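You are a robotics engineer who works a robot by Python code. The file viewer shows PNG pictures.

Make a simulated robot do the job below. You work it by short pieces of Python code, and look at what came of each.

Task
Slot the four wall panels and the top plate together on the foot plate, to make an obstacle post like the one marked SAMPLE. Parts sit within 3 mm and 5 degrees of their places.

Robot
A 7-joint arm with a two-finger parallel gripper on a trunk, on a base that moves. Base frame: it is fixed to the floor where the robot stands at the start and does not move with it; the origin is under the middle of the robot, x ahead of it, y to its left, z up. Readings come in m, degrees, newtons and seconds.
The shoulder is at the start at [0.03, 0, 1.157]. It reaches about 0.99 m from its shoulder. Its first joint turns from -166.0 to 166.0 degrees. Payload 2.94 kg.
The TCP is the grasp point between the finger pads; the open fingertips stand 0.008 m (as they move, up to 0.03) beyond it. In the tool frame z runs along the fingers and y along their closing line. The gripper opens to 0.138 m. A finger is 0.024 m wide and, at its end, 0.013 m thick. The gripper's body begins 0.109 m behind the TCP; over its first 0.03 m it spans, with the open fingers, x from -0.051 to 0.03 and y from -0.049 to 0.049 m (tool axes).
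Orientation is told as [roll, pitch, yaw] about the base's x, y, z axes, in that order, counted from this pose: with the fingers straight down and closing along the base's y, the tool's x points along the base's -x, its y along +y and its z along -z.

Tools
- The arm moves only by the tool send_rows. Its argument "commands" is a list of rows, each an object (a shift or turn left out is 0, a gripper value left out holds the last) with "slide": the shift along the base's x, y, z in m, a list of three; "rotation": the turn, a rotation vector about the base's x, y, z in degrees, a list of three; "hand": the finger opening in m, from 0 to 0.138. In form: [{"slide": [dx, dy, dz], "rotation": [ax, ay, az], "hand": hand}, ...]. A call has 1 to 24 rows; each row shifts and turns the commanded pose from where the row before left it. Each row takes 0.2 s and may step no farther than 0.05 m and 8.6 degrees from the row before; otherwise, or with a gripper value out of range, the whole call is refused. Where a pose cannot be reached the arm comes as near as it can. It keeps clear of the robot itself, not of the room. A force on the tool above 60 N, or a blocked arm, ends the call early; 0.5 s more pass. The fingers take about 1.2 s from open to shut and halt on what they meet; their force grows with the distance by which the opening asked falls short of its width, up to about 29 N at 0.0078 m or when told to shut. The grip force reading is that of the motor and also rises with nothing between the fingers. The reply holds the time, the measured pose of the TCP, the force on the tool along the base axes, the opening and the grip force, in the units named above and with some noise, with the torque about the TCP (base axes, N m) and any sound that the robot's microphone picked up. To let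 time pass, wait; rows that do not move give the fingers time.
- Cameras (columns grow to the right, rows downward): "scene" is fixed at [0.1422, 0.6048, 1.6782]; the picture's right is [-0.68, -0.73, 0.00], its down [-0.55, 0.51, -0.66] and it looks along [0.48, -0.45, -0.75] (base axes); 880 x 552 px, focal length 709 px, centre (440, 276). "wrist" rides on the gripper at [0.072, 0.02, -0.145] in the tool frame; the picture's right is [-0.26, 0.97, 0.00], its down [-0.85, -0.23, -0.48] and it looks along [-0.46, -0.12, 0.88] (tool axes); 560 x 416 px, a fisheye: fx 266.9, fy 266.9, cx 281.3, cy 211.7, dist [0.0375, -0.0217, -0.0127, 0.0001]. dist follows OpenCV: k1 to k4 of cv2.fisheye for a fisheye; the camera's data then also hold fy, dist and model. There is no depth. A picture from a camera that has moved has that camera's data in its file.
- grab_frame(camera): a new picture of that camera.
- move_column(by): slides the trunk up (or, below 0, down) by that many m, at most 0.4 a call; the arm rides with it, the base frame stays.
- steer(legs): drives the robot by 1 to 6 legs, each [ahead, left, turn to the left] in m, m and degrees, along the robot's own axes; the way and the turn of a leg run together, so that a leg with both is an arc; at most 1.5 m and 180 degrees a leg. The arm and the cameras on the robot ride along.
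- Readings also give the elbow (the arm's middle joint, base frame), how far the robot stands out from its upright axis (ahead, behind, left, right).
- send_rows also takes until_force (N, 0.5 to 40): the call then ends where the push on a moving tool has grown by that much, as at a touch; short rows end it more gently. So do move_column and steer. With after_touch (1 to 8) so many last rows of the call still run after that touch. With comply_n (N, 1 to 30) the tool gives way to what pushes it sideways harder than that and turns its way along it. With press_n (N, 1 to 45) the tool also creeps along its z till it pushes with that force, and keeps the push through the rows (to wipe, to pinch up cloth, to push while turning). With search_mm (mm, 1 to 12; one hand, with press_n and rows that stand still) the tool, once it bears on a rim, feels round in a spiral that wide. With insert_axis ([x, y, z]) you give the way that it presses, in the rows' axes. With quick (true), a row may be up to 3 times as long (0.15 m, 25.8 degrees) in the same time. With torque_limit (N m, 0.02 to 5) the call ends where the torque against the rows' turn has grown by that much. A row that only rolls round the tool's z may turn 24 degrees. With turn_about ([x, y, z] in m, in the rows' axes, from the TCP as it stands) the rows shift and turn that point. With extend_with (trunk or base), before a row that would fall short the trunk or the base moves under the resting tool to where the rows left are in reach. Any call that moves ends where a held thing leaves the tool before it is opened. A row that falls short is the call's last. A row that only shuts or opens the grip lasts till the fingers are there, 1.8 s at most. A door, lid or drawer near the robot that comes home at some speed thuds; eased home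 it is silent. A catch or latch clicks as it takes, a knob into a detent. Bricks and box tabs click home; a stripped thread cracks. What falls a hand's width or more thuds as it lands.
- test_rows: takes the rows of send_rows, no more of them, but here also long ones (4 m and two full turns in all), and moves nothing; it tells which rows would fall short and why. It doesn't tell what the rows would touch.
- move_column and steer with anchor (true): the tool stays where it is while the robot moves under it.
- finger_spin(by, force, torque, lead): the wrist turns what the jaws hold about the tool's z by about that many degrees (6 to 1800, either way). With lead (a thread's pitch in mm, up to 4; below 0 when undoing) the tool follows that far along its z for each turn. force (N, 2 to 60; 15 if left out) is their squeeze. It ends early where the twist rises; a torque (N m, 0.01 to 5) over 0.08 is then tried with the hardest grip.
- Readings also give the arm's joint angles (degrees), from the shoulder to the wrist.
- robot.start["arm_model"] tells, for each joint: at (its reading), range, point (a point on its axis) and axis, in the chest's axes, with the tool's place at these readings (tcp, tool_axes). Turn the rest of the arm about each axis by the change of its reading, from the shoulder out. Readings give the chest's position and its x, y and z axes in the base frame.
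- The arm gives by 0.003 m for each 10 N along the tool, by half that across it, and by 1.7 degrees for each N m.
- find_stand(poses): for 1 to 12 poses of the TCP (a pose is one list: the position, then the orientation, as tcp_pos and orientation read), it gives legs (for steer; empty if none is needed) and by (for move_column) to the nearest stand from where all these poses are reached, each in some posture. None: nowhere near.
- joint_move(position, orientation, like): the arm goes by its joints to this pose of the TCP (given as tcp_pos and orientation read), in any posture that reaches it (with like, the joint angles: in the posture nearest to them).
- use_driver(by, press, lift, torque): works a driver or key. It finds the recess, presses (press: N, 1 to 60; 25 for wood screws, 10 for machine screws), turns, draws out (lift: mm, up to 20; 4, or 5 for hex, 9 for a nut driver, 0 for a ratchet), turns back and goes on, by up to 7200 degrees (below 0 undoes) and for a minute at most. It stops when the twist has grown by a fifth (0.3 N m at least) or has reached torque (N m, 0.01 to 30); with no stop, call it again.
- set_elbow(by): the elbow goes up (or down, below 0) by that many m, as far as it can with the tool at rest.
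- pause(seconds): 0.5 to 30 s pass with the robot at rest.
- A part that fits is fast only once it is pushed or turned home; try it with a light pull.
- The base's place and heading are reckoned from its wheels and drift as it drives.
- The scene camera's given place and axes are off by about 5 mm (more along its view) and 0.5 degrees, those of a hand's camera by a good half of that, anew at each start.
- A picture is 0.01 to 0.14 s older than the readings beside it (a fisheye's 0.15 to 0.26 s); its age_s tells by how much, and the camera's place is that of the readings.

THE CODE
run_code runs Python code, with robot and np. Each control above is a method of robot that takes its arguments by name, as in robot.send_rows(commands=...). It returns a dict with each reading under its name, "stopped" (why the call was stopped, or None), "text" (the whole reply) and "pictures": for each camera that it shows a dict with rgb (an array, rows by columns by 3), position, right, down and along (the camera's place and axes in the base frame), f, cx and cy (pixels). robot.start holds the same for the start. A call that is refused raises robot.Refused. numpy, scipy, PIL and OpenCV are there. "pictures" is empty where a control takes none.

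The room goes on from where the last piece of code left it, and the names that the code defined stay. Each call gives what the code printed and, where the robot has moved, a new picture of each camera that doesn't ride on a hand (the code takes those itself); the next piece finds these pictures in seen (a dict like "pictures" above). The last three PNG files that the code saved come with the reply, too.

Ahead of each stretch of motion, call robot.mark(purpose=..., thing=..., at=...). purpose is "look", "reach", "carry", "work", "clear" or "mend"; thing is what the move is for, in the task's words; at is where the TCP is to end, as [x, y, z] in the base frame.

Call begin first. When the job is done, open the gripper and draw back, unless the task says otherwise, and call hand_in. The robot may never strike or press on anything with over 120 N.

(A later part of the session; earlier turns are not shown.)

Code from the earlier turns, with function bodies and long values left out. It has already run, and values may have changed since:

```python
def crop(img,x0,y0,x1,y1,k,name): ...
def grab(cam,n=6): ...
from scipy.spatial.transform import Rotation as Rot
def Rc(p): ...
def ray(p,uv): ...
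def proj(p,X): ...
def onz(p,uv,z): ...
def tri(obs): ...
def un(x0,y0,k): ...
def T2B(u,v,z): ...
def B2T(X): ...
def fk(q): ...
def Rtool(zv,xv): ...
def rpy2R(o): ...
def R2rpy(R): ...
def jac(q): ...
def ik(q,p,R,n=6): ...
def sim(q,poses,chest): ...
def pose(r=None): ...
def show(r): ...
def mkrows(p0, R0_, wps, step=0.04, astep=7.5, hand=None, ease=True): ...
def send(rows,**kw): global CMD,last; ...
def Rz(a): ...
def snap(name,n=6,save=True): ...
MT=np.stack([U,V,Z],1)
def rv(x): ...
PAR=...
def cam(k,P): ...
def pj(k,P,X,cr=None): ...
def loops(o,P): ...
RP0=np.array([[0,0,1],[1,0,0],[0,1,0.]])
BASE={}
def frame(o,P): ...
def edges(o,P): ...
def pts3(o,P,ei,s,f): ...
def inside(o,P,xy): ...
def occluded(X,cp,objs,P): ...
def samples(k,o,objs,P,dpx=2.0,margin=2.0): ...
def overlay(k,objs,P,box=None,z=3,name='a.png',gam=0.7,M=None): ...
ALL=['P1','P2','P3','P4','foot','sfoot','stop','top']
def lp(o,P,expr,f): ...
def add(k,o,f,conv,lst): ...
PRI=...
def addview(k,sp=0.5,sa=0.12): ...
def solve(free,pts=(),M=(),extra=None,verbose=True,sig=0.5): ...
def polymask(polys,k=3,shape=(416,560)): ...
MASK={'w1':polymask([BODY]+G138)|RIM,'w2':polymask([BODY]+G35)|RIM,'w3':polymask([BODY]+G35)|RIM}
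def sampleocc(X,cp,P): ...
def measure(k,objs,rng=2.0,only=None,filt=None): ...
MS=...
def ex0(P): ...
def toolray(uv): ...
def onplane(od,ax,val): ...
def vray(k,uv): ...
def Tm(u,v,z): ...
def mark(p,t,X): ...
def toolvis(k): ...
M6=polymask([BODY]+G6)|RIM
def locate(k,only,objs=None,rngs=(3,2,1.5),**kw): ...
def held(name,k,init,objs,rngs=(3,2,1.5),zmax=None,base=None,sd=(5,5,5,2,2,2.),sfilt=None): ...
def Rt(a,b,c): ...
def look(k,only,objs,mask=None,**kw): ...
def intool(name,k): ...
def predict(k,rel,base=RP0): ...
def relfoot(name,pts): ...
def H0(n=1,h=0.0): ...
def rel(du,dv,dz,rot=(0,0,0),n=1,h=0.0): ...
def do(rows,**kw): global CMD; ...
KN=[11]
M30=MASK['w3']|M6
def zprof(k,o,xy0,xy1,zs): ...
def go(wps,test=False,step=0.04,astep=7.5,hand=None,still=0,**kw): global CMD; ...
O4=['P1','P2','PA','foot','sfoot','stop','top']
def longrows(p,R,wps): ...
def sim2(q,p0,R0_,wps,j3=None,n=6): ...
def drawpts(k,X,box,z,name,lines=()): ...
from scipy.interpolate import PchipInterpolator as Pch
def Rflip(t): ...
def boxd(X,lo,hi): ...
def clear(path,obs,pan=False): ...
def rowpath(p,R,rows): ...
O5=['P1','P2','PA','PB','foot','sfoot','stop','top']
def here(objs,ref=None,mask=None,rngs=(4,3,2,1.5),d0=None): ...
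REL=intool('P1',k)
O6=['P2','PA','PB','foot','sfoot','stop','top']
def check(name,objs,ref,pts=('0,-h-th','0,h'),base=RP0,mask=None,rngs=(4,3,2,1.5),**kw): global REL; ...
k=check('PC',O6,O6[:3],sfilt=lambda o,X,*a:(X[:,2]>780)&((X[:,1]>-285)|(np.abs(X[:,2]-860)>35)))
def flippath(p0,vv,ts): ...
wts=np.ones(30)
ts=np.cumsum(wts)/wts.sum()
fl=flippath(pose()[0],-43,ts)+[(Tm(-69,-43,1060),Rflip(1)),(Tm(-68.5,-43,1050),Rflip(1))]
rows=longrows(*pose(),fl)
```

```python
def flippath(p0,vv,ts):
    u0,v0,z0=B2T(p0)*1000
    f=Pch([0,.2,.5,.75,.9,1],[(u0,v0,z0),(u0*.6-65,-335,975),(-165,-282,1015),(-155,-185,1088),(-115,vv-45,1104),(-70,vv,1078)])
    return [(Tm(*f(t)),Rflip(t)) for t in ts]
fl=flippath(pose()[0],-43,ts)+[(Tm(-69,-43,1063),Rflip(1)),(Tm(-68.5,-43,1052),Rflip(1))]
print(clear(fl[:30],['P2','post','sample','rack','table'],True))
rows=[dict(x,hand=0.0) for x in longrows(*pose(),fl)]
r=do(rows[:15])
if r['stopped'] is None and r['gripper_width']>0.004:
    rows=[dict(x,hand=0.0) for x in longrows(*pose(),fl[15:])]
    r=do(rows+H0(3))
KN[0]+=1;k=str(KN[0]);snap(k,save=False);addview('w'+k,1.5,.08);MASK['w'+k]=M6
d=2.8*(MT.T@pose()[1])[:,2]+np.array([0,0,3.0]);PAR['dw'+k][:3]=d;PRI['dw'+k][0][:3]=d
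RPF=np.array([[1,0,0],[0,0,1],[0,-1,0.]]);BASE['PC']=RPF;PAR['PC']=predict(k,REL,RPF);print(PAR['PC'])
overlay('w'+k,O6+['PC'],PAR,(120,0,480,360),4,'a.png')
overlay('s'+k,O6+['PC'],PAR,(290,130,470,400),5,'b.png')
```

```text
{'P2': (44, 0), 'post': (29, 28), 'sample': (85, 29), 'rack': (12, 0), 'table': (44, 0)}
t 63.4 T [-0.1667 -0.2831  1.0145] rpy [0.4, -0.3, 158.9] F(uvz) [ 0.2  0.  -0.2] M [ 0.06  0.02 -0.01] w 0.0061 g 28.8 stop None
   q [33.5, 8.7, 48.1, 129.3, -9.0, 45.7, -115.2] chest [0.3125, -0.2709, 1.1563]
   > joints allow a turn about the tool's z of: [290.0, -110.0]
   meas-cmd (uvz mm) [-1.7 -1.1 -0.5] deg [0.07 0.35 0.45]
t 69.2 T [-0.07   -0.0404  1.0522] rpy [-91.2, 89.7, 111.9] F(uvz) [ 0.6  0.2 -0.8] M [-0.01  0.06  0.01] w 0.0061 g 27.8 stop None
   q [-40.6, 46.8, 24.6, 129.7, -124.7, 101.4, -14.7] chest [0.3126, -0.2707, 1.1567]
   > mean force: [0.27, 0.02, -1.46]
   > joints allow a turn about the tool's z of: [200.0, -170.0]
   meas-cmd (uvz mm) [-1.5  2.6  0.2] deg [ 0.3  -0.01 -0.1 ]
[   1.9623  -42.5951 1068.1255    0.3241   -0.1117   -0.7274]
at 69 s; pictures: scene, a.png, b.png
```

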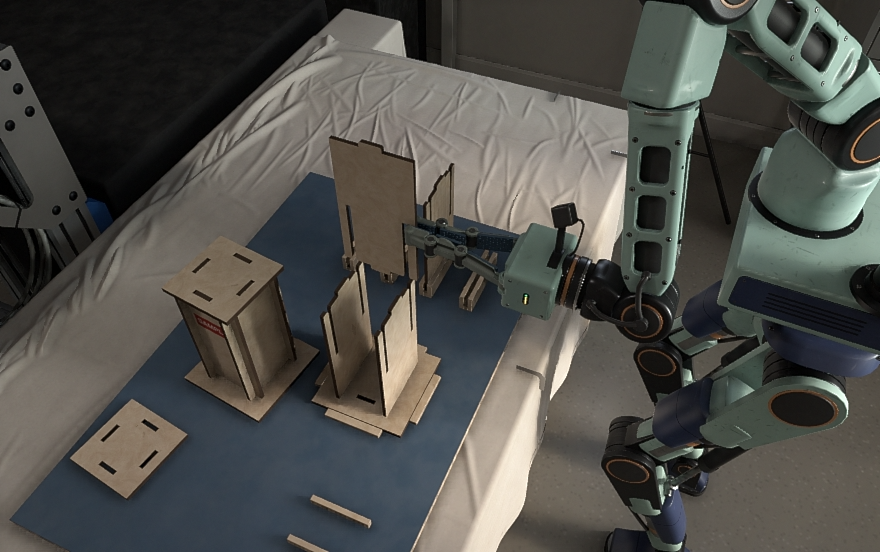

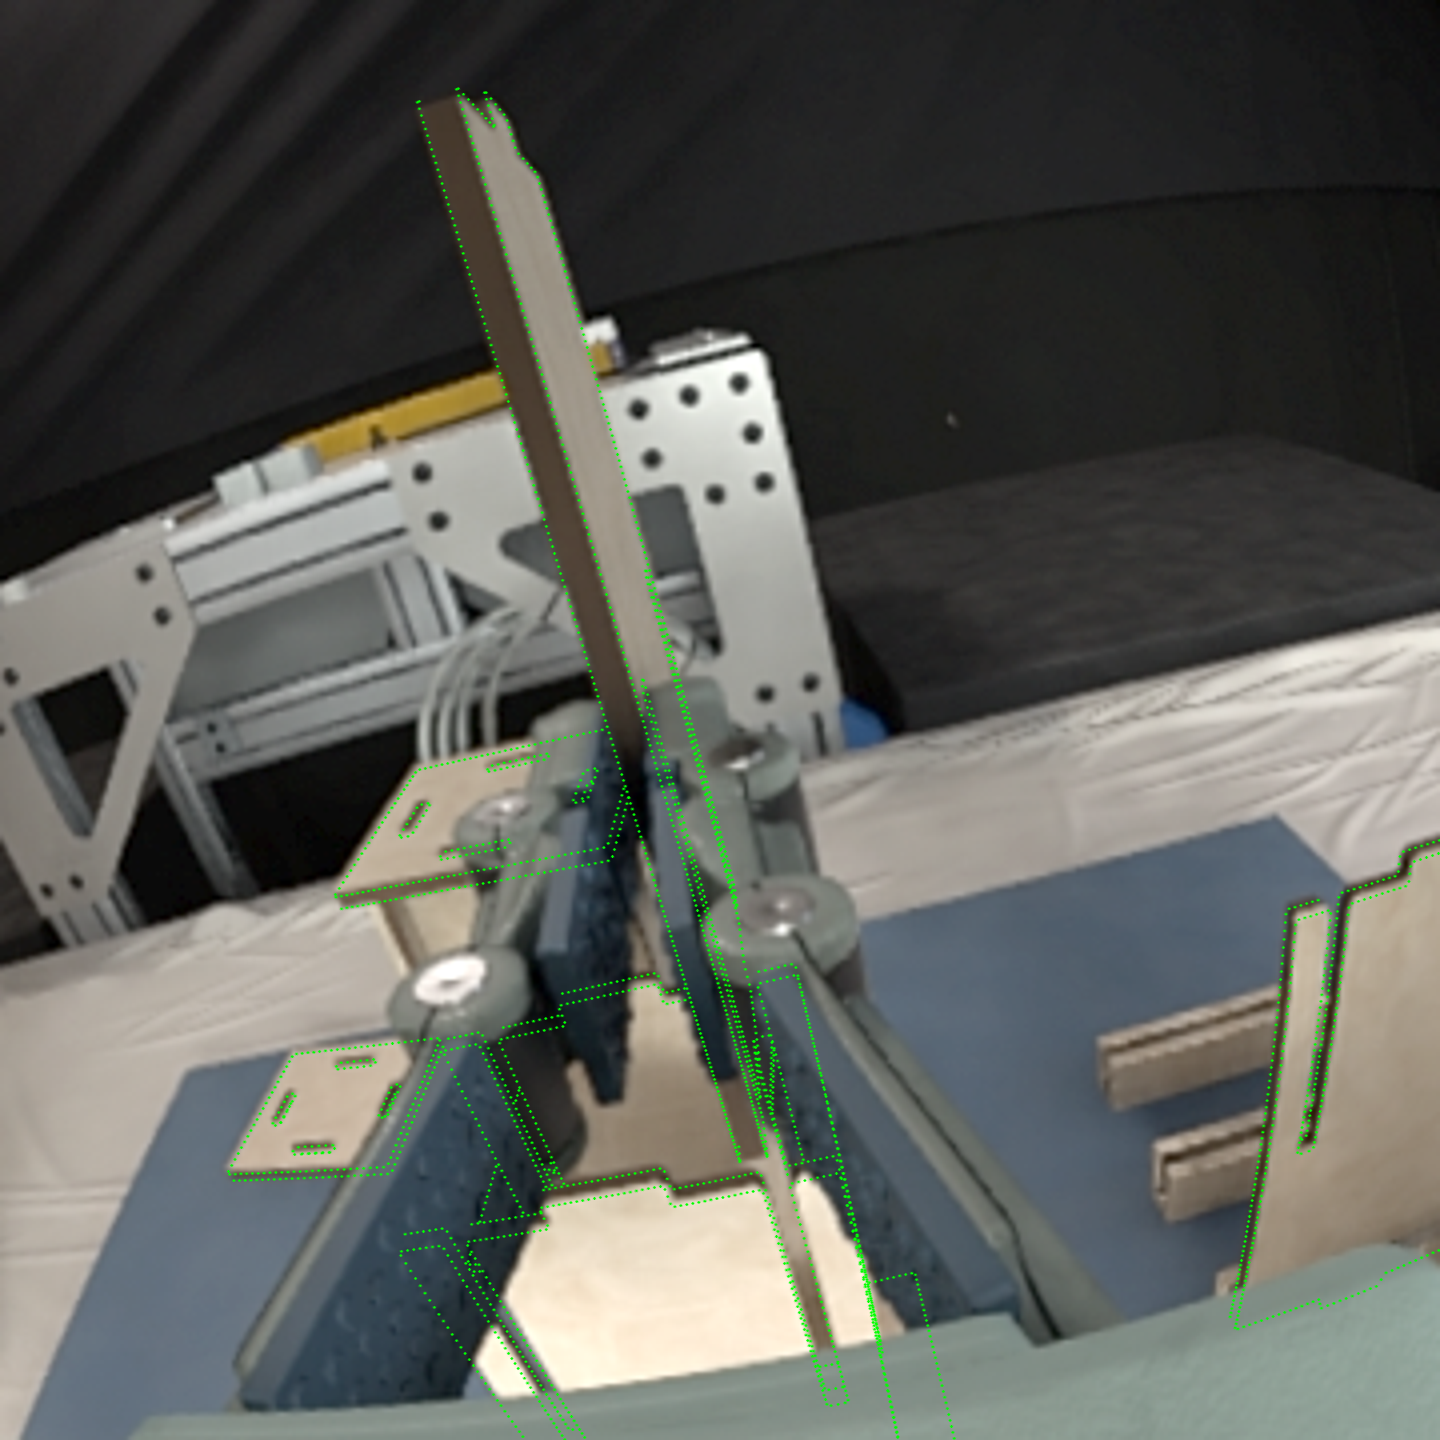

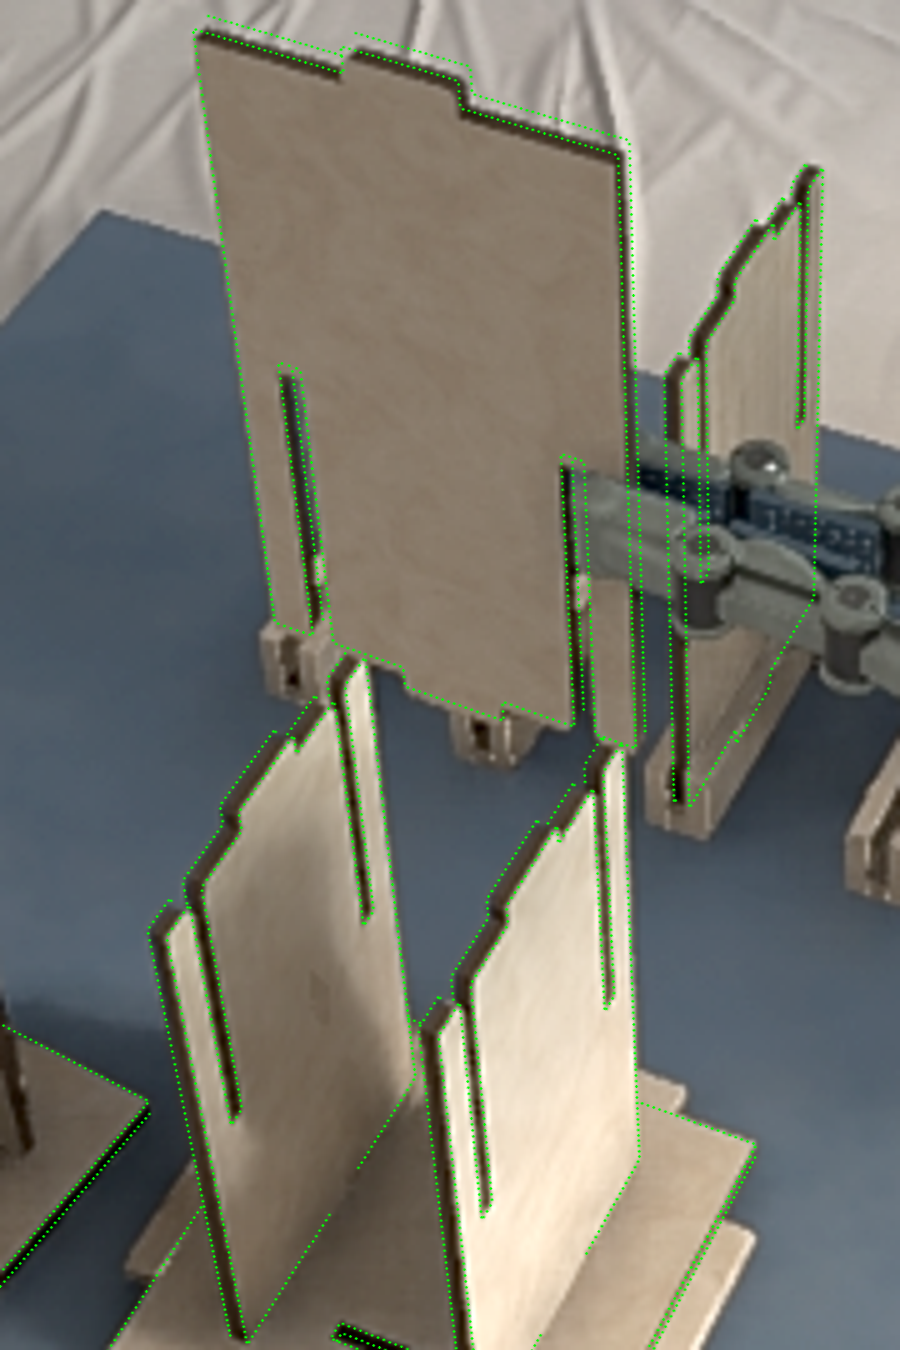

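```python
def fingerfilt(k):
    p,R=toolvis('w'+k);c=cam('s'+k,PAR)[0];cl=R.T@(c-p)
    def f(o,X,*a):
        x=(X-p)@R;d=cl-x;ok=np.ones(len(X),bool)
        for lo,hi in (((-17,-24,-60),(17,24,29)),((-18,-38,-110),(18,38,-40)),((-54,-52,-330),(40,52,-105))):
            l=(np.array(lo)-x)/d;h=(np.array(hi)-x)/d;a_=np.minimum(l,h).max(1);b_=np.maximum(l,h).min(1);ok&=~((a_<b_)&(b_>0))
        return ok
    return f
def joint(k,name,objs,ref,rngs=(4,3,2,1.5),also=(),verbose=True,extra=None):
    PRI[name]=(PAR[name].copy(),np.array([5,5,5,2,2,2.]))
    for rg in rngs:
        MS['w'+k]=measure('w'+k,objs+[name],rg,only=ref+[name]);MS['s'+k]=measure('s'+k,objs+[name],rg,only=[name]+list(also),filt=fingerfilt(k))
        solve(['dw'+k,name]+list(also),M=MS['w'+k]+MS['s'+k],verbose=verbose and rg==rngs[-1],sig=0.35,extra=extra)
joint(k,'PC',O6,['P2','PA','PB','stop','top'])
MS['s28']=measure('s28',O6+['PC'],1.5,only=['PA','PB','PC','foot'],filt=fingerfilt(k))
MS['w24']=measure('w24',O4+['PB'],1.5,only=['PA','PB','foot','sfoot','stop'])
for o in('PA','PB'): PRI[o]=(np.r_[PAR[o][:3],0,0,0.1],np.array([5,5,5,.03,.05,1]))
def ex1(P): return ex0(P)+[(P[o][2]-P['foot'][2]-P['shape'][1]/2)/.2 for o in('PA','PB')]
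use=['s0','s28','w4','w6','w7','w10','w11','w19','w24','w26','w28']
PRI['wcam']=(PAR['wcam'].copy(),np.array([.01,.01,.01,.05,.05,.05]))
solve(['shape','plate','scam','wcam']+ALL+['PA','PB','PC']+['d'+k_ for k_ in use if k_[0]=='w'],M=sum([MS[k_] for k_ in use],[]),extra=ex1,sig=0.35)
CP=['-sc,h','sc,h','-sc,0','sc,0','0,h+th']
relfoot('PC',CP);relfoot('PA',['-sc,h','sc,h']);relfoot('PB',['-sc,h','sc,h']);REL=intool('PC',k);print(REL,toolvis('w'+k)[0])
overlay('w'+k,O6+['PC'],PAR,(220,200,480,360),5,'a.png',M=MS['w'+k])
overlay('s'+k,O6+['PC'],PAR,(320,130,440,310),7,'b.png',M=MS['s'+k])
```

```text
dw28 [ 2.93  0.88  1.78 -0.02  0.14 -0.05] +- [0.12 0.14 0.14 0.02 0.03 0.02]
PC [   2.22  -42.07 1065.47    0.24   -0.01   -0.96] +- [0.08 0.1  0.12 0.03 0.05 0.05]
cost 112.31540228826155 1117
shape [ 55.09 200.47  15.13   7.73  39.97   3.21   5.79 100.62] +- [0.08 0.32 0.04 0.04 0.06 0.01 0.02 0.19]
plate [75.3  58.25 15.14  3.1  15.27  3.28] +- [0.11 0.09 0.08 0.04 0.08 0.04]
scam [-2.94  0.13  2.13  0.45 -0.07 -0.14] +- [0.76 0.87 1.42 0.04 0.03 0.03]
wcam [ 0.79 -0.65 -0.03 -0.15  0.08 -0.12] +- [0.01 0.01 0.01 0.03 0.03 0.03]
P1 [ -65.12 -253.17  844.18    0.02    0.11    0.17] +- [0.35 0.34 0.49 0.04 0.04 0.05]
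P2 [  10.04 -253.04  844.2    -0.01   -0.01    0.14] +- [0.33 0.33 0.49 0.04 0.04 0.04]
P3 [  84.94 -252.93  844.19   -0.07    0.01    0.14] +- [0.35 0.34 0.5  0.07 0.06 0.06]
P4 [ 159.94 -252.68  844.17   -0.06   -0.08    0.1 ] +- [0.38 0.34 0.49 0.04 0.04 0.05]
foot [  4.46  -3.5  743.02   0.     0.     0.22] +- [0.38 0.48 0.6  0.02 0.02 0.05]
sfoot [199.37  50.61 742.85   0.    -0.    -6.89] +- [0.47 0.55 0.62 0.02 0.02 0.08]
stop [199.26  50.7  951.45   0.01  -0.    -6.9 ] +- [0.46 0.53 0.43 0.02 0.02 0.08]
top [282.11 245.2  743.14   0.    -0.    -7.62] +- [0.62 0.78 0.69 0.02 0.02 0.11]
PA [-35.78  -3.18 843.26   0.01   0.    -0.1 ] +- [0.38 0.48 0.5  0.03 0.03 0.05]
PB [ 44.42  -2.81 843.29  -0.01   0.01  -0.15] +- [0.37 0.48 0.51 0.03 0.03 0.07]
PC [   2.52  -42.29 1065.53    0.19   -0.     -0.95] +- [0.37 0.45 0.39 0.05 0.06 0.06]
dw4 [-1.    0.08  0.52  0.02 -0.03  0.03] +- [0.34 0.34 0.36 0.03 0.04 0.03]
dw6 [ 0.14 -0.29  0.44 -0.02  0.   -0.1 ] +- [0.33 0.33 0.35 0.03 0.03 0.03]
dw7 [-0.28 -0.03 -0.94 -0.16  0.01  0.01] +- [0.33 0.33 0.35 0.03 0.04 0.03]
dw10 [ 0.82  0.39  1.11 -0.03  0.02 -0.01] +- [0.33 0.34 0.35 0.03 0.03 0.03]
dw11 [ 0.41 -0.69 -0.62 -0.05  0.06 -0.05] +- [0.41 0.44 0.39 0.04 0.04 0.04]
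dw19 [ 0.09  0.14 -0.02  0.11 -0.02  0.1 ] +- [0.36 0.35 0.36 0.03 0.04 0.03]
dw24 [-0.    0.97 -0.17  0.07 -0.04  0.  ] +- [0.36 0.42 0.37 0.04 0.03 0.04]
dw26 [-0.58  2.44  3.56  0.05 -0.01  0.03] +- [0.42 0.5  0.63 0.06 0.05 0.05]
dw28 [ 2.76  0.55  1.61 -0.04  0.05 -0.01] +- [0.49 0.48 0.41 0.05 0.04 0.05]
cost 884.8463188599711 10188
PC -sc,h [-42.05 -37.63 222.27]
PC sc,h [ 37.88 -39.25 222.28]
PC -sc,0 [-42.07 -37.96 322.51]
PC sc,0 [ 37.86 -39.59 322.52]
PC 0,h+th [ -2.09 -38.41 214.55]
   rot [ 0.19 -0.01 -1.16]
PA -sc,h [-40.46 -39.52 200.47]
PA sc,h [-40.02  40.42 200.48]
   rot [ 0.01 -0.   -0.31]
PB -sc,h [ 39.71 -39.43 200.51]
PB sc,h [ 40.23  40.52 200.5 ]
   rot [-0.01  0.01 -0.37]
(array([10.8131,  0.8714, 68.7203]), array([[-0.    , -1.    ,  0.0014],
       [ 0.0106, -0.0014, -0.9999],
       [ 0.9999, -0.    ,  0.0106]])) [ -66.1935  -40.983  1054.7179]
at 69 s; pictures: a.png, b.png
```

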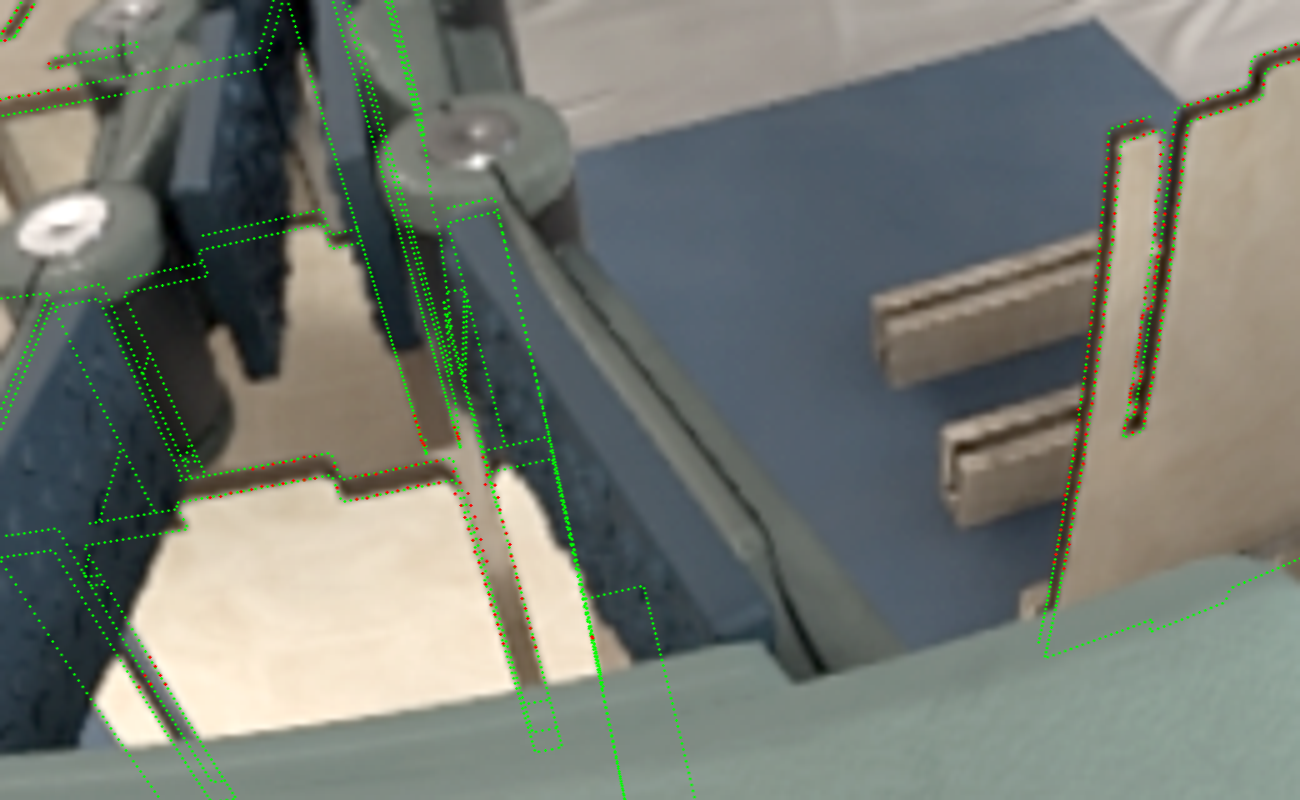

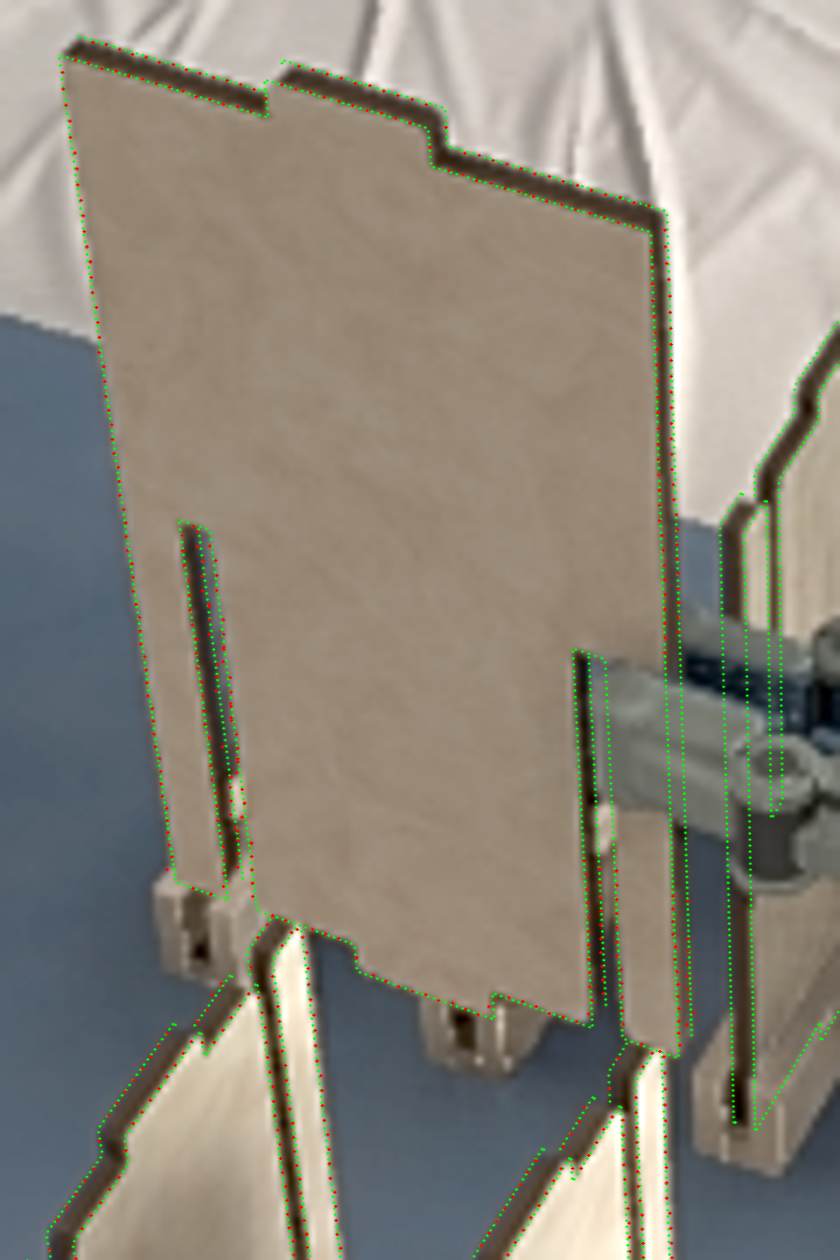

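```python
def check2(name,objs,ref,also=(),mask=None,rngs=(4,3,2,1.5),extra=None):
    global REL
    KN[0]+=1;k=str(KN[0]);snap(k,save=False);addview('w'+k,1.5,.08);MASK['w'+k]=M6 if mask is None else mask
    d=2.8*(MT.T@pose()[1])[:,2]+np.array([0,0,2.5]);PAR['dw'+k][:3]=d;PRI['dw'+k][0][:3]=d
    PAR[name]=predict(k,REL,BASE[name])
    joint(k,name,objs,ref,rngs=rngs,also=also,verbose=False,extra=extra)
    REL=intool(name,k);print(k,'d',PAR['dw'+k].round(2),'in tool',REL[0].round(2),np.degrees([REL[1][0,0],REL[1][1,0],REL[1][1,1]]).round(2),'med',[np.median(np.abs(np.concatenate([m['d'] for m in MS[c+k]]))).round(2) for c in 'ws'])
    relfoot(name,CP)
    for o in also: relfoot(o,['-sc,h','sc,h'])
    return k
do(rel(1.7,-2.2,-17,(-.19,0,1.2),n=3)+H0(3))
k=check2('PC',O6,['P2','PA','PB','stop','top'])
```

```text
t 70.5 T [-0.0661 -0.0424  1.0362] rpy [-69.5, 89.8, 134.3] F(uvz) [-0.1  0.4 -0.7] M [0.   0.05 0.03] w 0.0061 g 28.6 stop None
   q [-43.7, 48.5, 20.1, 129.7, -125.2, 100.2, -11.2] chest [0.3118, -0.2711, 1.1581]
   > mean force: [0.19, -0.1, -0.95]
   > joints allow a turn about the tool's z of: [190.0, -170.0]
   meas-cmd (uvz mm) [2.3 0.3 1. ] deg [ 0.08  0.08 -0.5 ]
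29 d [ 2.38  0.88  1.66 -0.11  0.1   0.05] in tool [10.94  0.85 68.86] [ 0.12  0.57 -0.08] med [np.float64(0.14), np.float64(0.12)]
PC -sc,h [-40.28 -40.81 205.57]
PC sc,h [ 39.66 -41.3  205.46]
PC -sc,0 [-40.15 -41.19 305.81]
PC sc,0 [ 39.79 -41.68 305.7 ]
PC 0,h+th [ -0.32 -41.02 197.79]
   rot [ 0.22  0.07 -0.35]
at 71 s; pictures: scene
```

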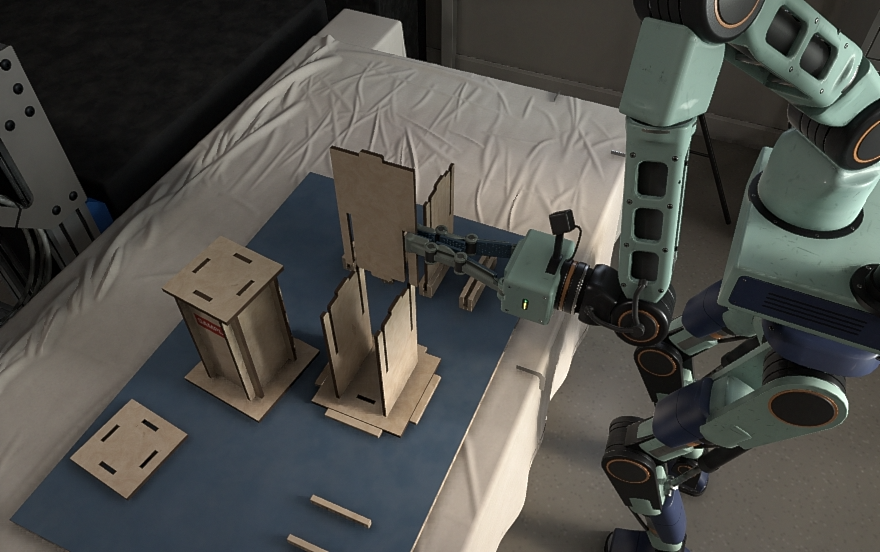

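```python
do(rel(0,1.1,-3.5,(-.1,0,0.2),n=1)+rel(0,0,-18,n=6)+H0(2),until_force=3)
k=check2('PC',O6,['P2','PA','PB','stop','top'])
```

```text
t 72.5 T [-0.0645 -0.0434  1.0127] rpy [98.2, 89.8, -57.3] F(uvz) [ 0.1  0.8 -0.2] M [0.02 0.07 0.01] w 0.0061 g 28.4 stop None
   q [-44.4, 52.3, 18.6, 128.2, -126.6, 101.4, -9.6] chest [0.3118, -0.2711, 1.1581]
   > mean force: [-0.18, 0.71, -0.92]
   > joints allow a turn about the tool's z of: [190.0, -180.0]
   meas-cmd (uvz mm) [ 1.5 -2.1 -2. ] deg [-0.28 -0.1   0.5 ]
30 d [ 2.62  0.22  2.41 -0.06  0.1  -0.01] in tool [10.97  0.9  68.66] [ 0.05  0.55 -0.04] med [np.float64(0.15), np.float64(0.13)]
PC -sc,h [-38.73 -40.07 183.79]
PC sc,h [ 41.21 -39.89 183.8 ]
PC -sc,0 [-38.75 -39.63 284.02]
PC sc,0 [ 41.2  -39.45 284.03]
PC 0,h+th [  1.24 -40.01 176.06]
   rot [-0.25 -0.01  0.13]
at 73 s; pictures: scene
```

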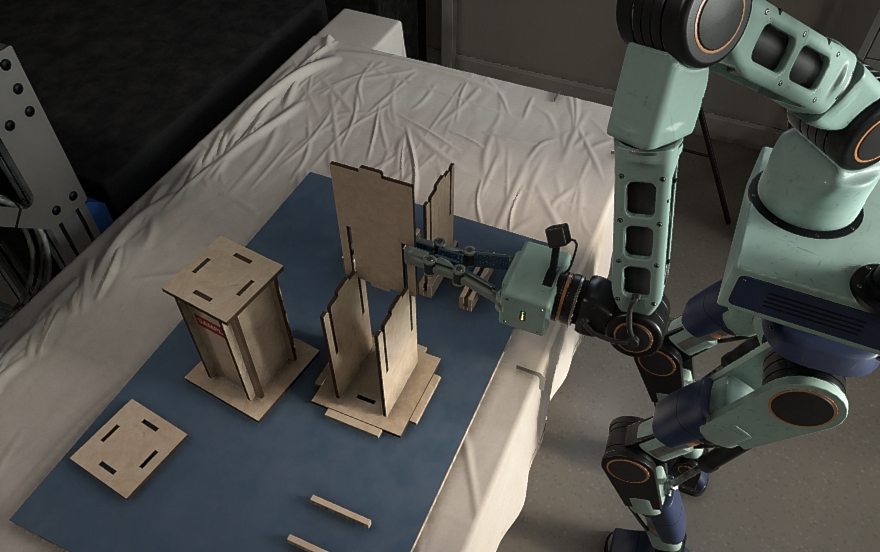

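```python
BOT={o:lp(o,PAR,'0,-h',0) for o in('PA','PB')}
for o in BOT: PRI[o]=(PAR[o].copy(),np.array([5,5,5,.15,2,.3]))
def exb(P): return np.concatenate([(lp(o,P,'0,-h',0)-BOT[o])/.2 for o in BOT])
joint(k,'PC',O6,['P2','PA','PB','stop','top'],also=('PA','PB'),verbose=False,extra=exb)
for o in('PC','PA','PB'): relfoot(o,['-sc,h','sc,h'])
mark('work','wall panel',Tm(-66,-43,830))
do(rel(-1.6,0.4,-6,(.15,0,0),n=1)+rel(0,0,-48,n=8)+H0(2),until_force=4)
k=check2('PC',O6,['P2','PA','PB','stop','top'],also=('PA','PB'),extra=exb)
```

```text
PC -sc,h [-38.62 -40.26 183.58]
PC sc,h [ 41.32 -40.05 183.59]
   rot [-0.24 -0.01  0.15]
PA -sc,h [-40.51 -39.89 200.43]
PA sc,h [-40.09  40.06 200.53]
   rot [ 0.07  0.01 -0.3 ]
PB -sc,h [ 39.63 -39.45 200.43]
PB sc,h [ 40.21  40.49 200.41]
   rot [-0.01 -0.02 -0.41]
t 75.3 T [-0.0662 -0.043   0.9602] rpy [93.7, 89.8, -61.9] F(uvz) [ 0.5 -0.6 -1.5] M [0.01 0.07 0.03] w 0.0061 g 28.7 stop None
   q [-51.8, 60.3, 10.7, 123.8, -124.3, 99.7, -2.5] chest [0.3118, -0.2711, 1.1583]
   > mean force: [-0.33, 0.09, -0.75]
   > joints allow a turn about the tool's z of: [180.0, -180.0]
   meas-cmd (uvz mm) [-0.1  0.   1.5] deg [-0.15  0.02 -0.1 ]
31 d [ 1.73  0.26  2.65 -0.03  0.03  0.08] in tool [10.74  0.77 68.86] [ 0.18  0.44 -0.09] med [np.float64(0.16), np.float64(0.12)]
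PC -sc,h [-39.93 -39.8  130.08]
PC sc,h [ 40.01 -39.42 130.26]
PC -sc,0 [-40.17 -39.38 230.32]
PC sc,0 [ 39.78 -38.99 230.5 ]
PC 0,h+th [  0.06 -39.64 122.44]
   rot [-0.24 -0.13  0.27]
PA -sc,h [-40.37 -39.64 200.35]
PA sc,h [-40.05  40.31 200.39]
   rot [ 0.03  0.02 -0.23]
PB -sc,h [ 39.58 -39.37 200.38]
PB sc,h [ 40.2   40.57 200.35]
   rot [-0.02 -0.03 -0.44]
at 75 s; pictures: scene
```

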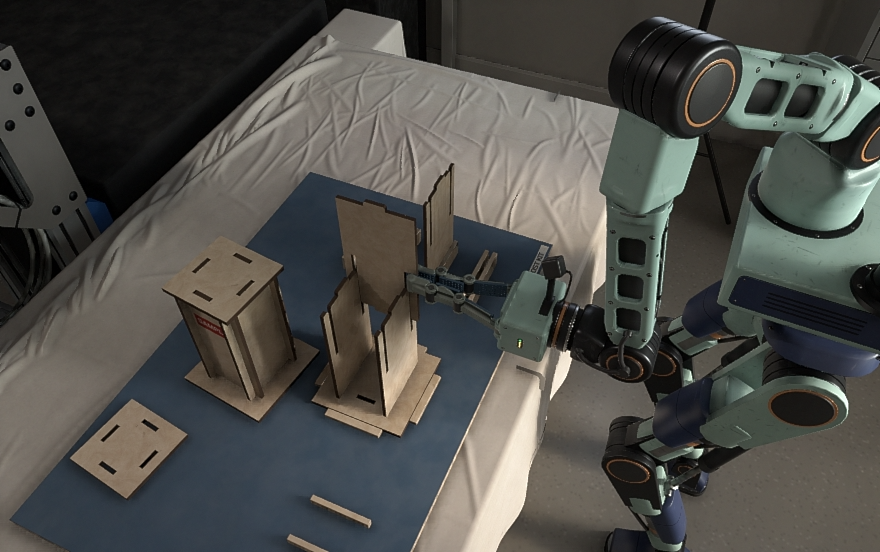

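```python
r=do(rel(-0.9,0,-4,n=1)+rel(0,0,-38,n=9)+H0(2),until_force=4)
k=check2('PC',O6,['P2','PA','PB','stop','top'],also=('PA','PB'),extra=exb)
overlay('w'+k,O6+['PC'],PAR,(150,60,450,360),4,'a.png')
```

```text
t 77.9 T [-0.0689 -0.0443  0.9182] rpy [177.9, 89.6, 22.4] F(uvz) [ 1.3 -0.6 -1. ] M [-0.02  0.06 -0.06] w 0.0061 g 28.8 stop None
   q [-55.7, 67.2, 6.8, 119.2, -122.6, 99.0, 1.8] chest [0.3118, -0.2712, 1.158]
   > mean force: [0.08, -0.42, -0.67]
   > joints allow a turn about the tool's z of: [180.0, -190.0]
   meas-cmd (uvz mm) [-1.8 -1.4  0. ] deg [ 0.19 -0.38  0.1 ]
32 d [ 2.31  0.06  1.81 -0.04  0.01 -0.  ] in tool [10.43  0.78 68.91] [ 0.    0.5  -0.08] med [np.float64(0.17), np.float64(0.12)]
PC -sc,h [-41.13 -39.05  88.03]
PC sc,h [ 38.81 -38.9   88.45]
PC -sc,0 [-41.66 -39.1  188.26]
PC sc,0 [ 38.28 -38.95 188.69]
PC 0,h+th [ -1.12 -38.97  80.51]
   rot [ 0.03 -0.3   0.11]
PA -sc,h [-41.52 -39.52 200.3 ]
PA sc,h [-41.17  40.42 200.31]
   rot [ 0.   -0.3  -0.26]
PB -sc,h [ 38.16 -39.09 200.41]
PB sc,h [ 38.75  40.85 200.3 ]
   rot [-0.08 -0.44 -0.42]
at 78 s; pictures: scene, a.png
```

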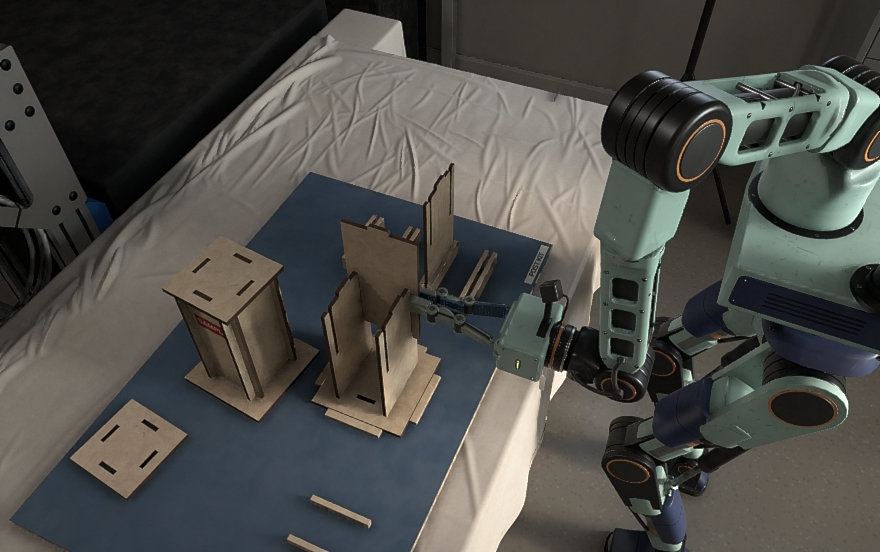

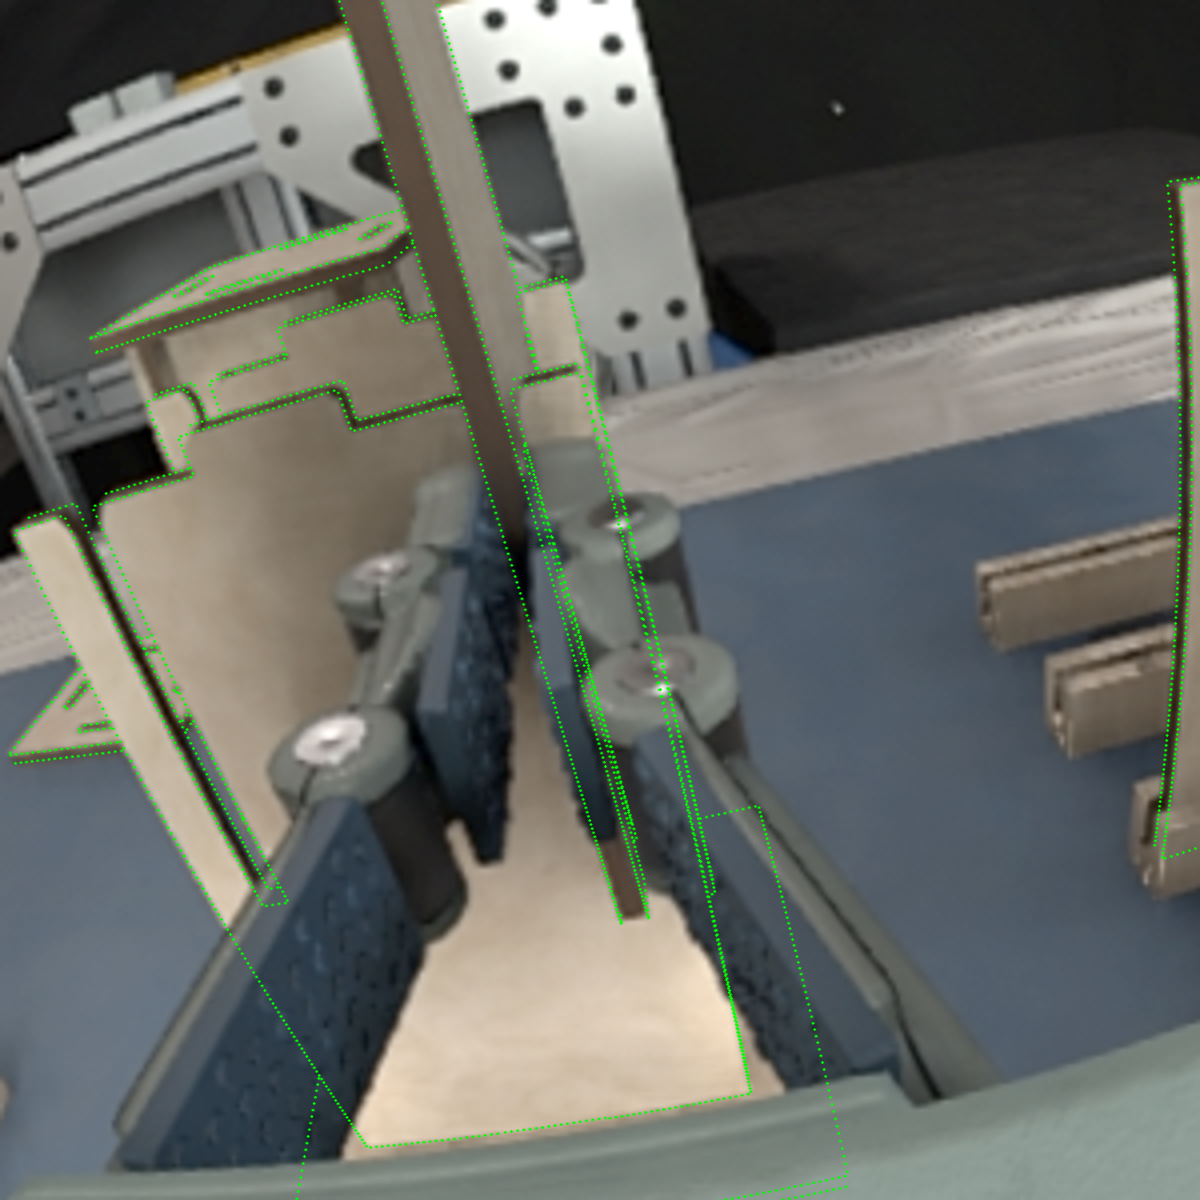

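```python
def corr(name,vt,g=0.8):
    pf,Rf=PAR['foot'][:3],rv(PAR['foot'][3:]);c=Rf.T@(PAR[name][:3]-pf);ro=Rot.from_matrix(Rf.T@rv(PAR[name][3:])).as_rotvec(degrees=True)
    dr=-ro*g;arm=PAR[name][:3]-toolvis('w'+str(KN[0]))[0]
    d=(np.array([-0.2,vt,c[2]])-c)*g-np.cross(np.radians(dr),arm)
    return d,dr,c[2]-PAR['shape'][1]/2
d,dr,hh=corr('PC',-39.8);print(d,dr,hh)
r=do(rel(d[0],d[1],-15,dr,n=3)+rel(0,0,-25,n=5)+H0(2),until_force=4)
k=check2('PC',O6,['P2','PA','PB','stop','top'],also=('PA','PB'),extra=exb)
if r['stopped'] is None:
    d,dr,hh=corr('PC',-39.9);print(d,dr,hh)
    r=do(rel(d[0],d[1],-15,dr,n=3)+rel(0,0,-(hh-15-13),n=4)+H0(2),until_force=4)
    k=check2('PC',O6,['P2','PA','PB','foot'],also=('PA','PB'),extra=exb)
```

```text
[ 1.1459 -0.5167  0.2929] [-0.0233  0.2436 -0.0881] 88.23620274282588
t 80.2 T [-0.0679 -0.043   0.8772] rpy [-14.3, 89.8, -170.0] F(uvz) [ 0.7  0.7 -0.5] M [-0.05  0.06  0.01] w 0.0061 g 28.2 stop None
   q [-56.1, 73.4, 6.1, 114.6, -123.0, 99.1, 3.5] chest [0.3118, -0.2711, 1.158]
   > mean force: [0.14, 0.39, -1.06]
   > joints allow a turn about the tool's z of: [180.0, -190.0]
   meas-cmd (uvz mm) [-0.1  1.8 -1. ] deg [ 0.08  0.35 -0.11]
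33 d [ 2.59 -0.57  2.88  0.07  0.07 -0.  ] in tool [10.56  0.67 68.96] [ 0.1   0.37 -0.08] med [np.float64(0.18), np.float64(0.12)]
PC -sc,h [-41.17 -39.97  47.13]
PC sc,h [ 38.77 -39.49  46.89]
PC -sc,0 [-40.87 -40.07 147.37]
PC sc,0 [ 39.07 -39.59 147.13]
PC 0,h+th [ -1.23 -39.72  39.29]
   rot [0.06 0.17 0.34]
PA -sc,h [-42.04 -39.67 200.24]
PA sc,h [-41.94  40.28 200.3 ]
   rot [ 0.05 -0.48 -0.07]
PB -sc,h [ 37.67 -39.22 200.25]
PB sc,h [ 38.28  40.73 200.18]
   rot [-0.05 -0.58 -0.43]
[ 0.584   0.267  -0.1649] [-0.0449 -0.1372 -0.2753] 47.01225008797526
t 82.1 T [-0.066  -0.0427  0.842 ] rpy [-24.6, 89.8, 179.8] F(uvz) [-0.1 -0.7 -1.5] M [-0.05  0.02  0.01] w 0.0061 g 28.7 stop None
   q [-56.6, 78.8, 5.5, 109.9, -123.1, 99.1, 4.3] chest [0.3118, -0.2711, 1.158]
   > mean force: [0.03, -0.18, -1.03]
   > joints allow a turn about the tool's z of: [180.0, -190.0]
   meas-cmd (uvz mm) [ 1.3  0.  -1.2] deg [0.08 0.13 0.38]
34 d [ 2.6   0.3   3.57 -0.05  0.04  0.01] in tool [10.09  0.7  69.04] [-0.03  0.45 -0.09] med [np.float64(0.16), np.float64(0.12)]
PC -sc,h [-40.86 -39.38  13.47]
PC sc,h [ 39.09 -39.03  13.14]
PC -sc,0 [-40.44 -39.6  113.71]
PC sc,0 [ 39.5  -39.25 113.38]
PC 0,h+th [ -0.92 -39.19   5.58]
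   rot [0.12 0.24 0.25]
PA -sc,h [-40.33 -39.62 200.29]
PA sc,h [-40.41  40.33 200.35]
   rot [ 0.04 -0.02  0.06]
PB -sc,h [ 39.64 -39.22 200.51]
PB sc,h [ 40.19  40.73 200.44]
   rot [-0.05 -0.03 -0.39]
at 82 s; pictures: scene
```

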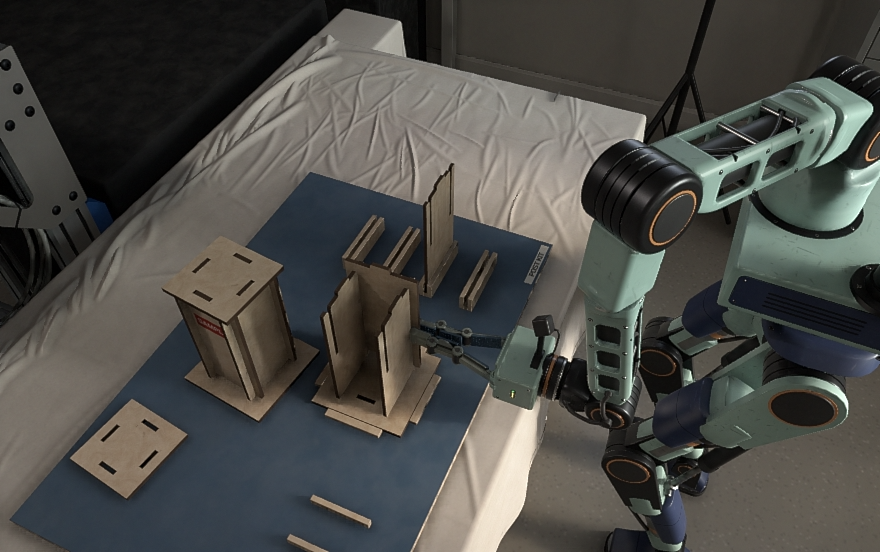

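```python
r=do(rel(0.3,-0.6,-4,(-.1,-.1,0),n=1)+rel(0,0,-11,n=5)+H0(2),until_force=4)
k=check2('PC',O6,['P2','PA','PB','foot'],also=('PA','PB'),extra=exb)
overlay('w'+k,[],PAR,(120,0,420,330),4,'a.png')
```

```text
t 84.2 T [-0.0669 -0.0443  0.8305] rpy [162.1, 89.8, 6.4] F(uvz) [ 0.9 -0.4  1. ] M [0.03 0.03 0.  ] w 0.0061 g 28.4 stop stopped in row 8: the force on the tool changed by as much as was asked; the commanded pose now lies on the row's line, as far along as the tool got
   q [-56.2, 81.0, 5.8, 107.8, -123.4, 99.8, 4.1] chest [0.3124, -0.271, 1.1559]
   > mean force: [-0.57, -0.48, 2.83]
   > joints allow a turn about the tool's z of: [180.0, -190.0]
   > stopped in row 8: the force on the tool changed by as much as was asked; the commanded pose now lies on the row's line, as far along as the tool got
   meas-cmd (uvz mm) [-1.2 -1.   3.5] deg [-0.04 -0.27 -0.1 ]
35 d [ 2.54 -0.56  3.39  0.02  0.02  0.08] in tool [10.82  0.63 69.  ] [-0.06  0.37 -0.09] med [np.float64(0.15), np.float64(0.12)]
PC -sc,h [-39.93 -40.48   0.17]
PC sc,h [ 40.01 -40.35   0.2 ]
PC -sc,0 [-39.98 -40.43 100.4 ]
PC sc,0 [ 39.97 -40.3  100.44]
PC 0,h+th [  0.04 -40.42  -7.54]
   rot [-0.03 -0.02  0.09]
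PA -sc,h [-39.59 -40.15 200.29]
PA sc,h [-40.7   39.79 200.39]
   rot [ 0.07 -0.    0.8 ]
PB -sc,h [ 40.21 -40.07 200.55]
PB sc,h [ 39.85  39.88 200.73]
   rot [0.12 0.01 0.26]
at 84 s; pictures: scene, a.png
```

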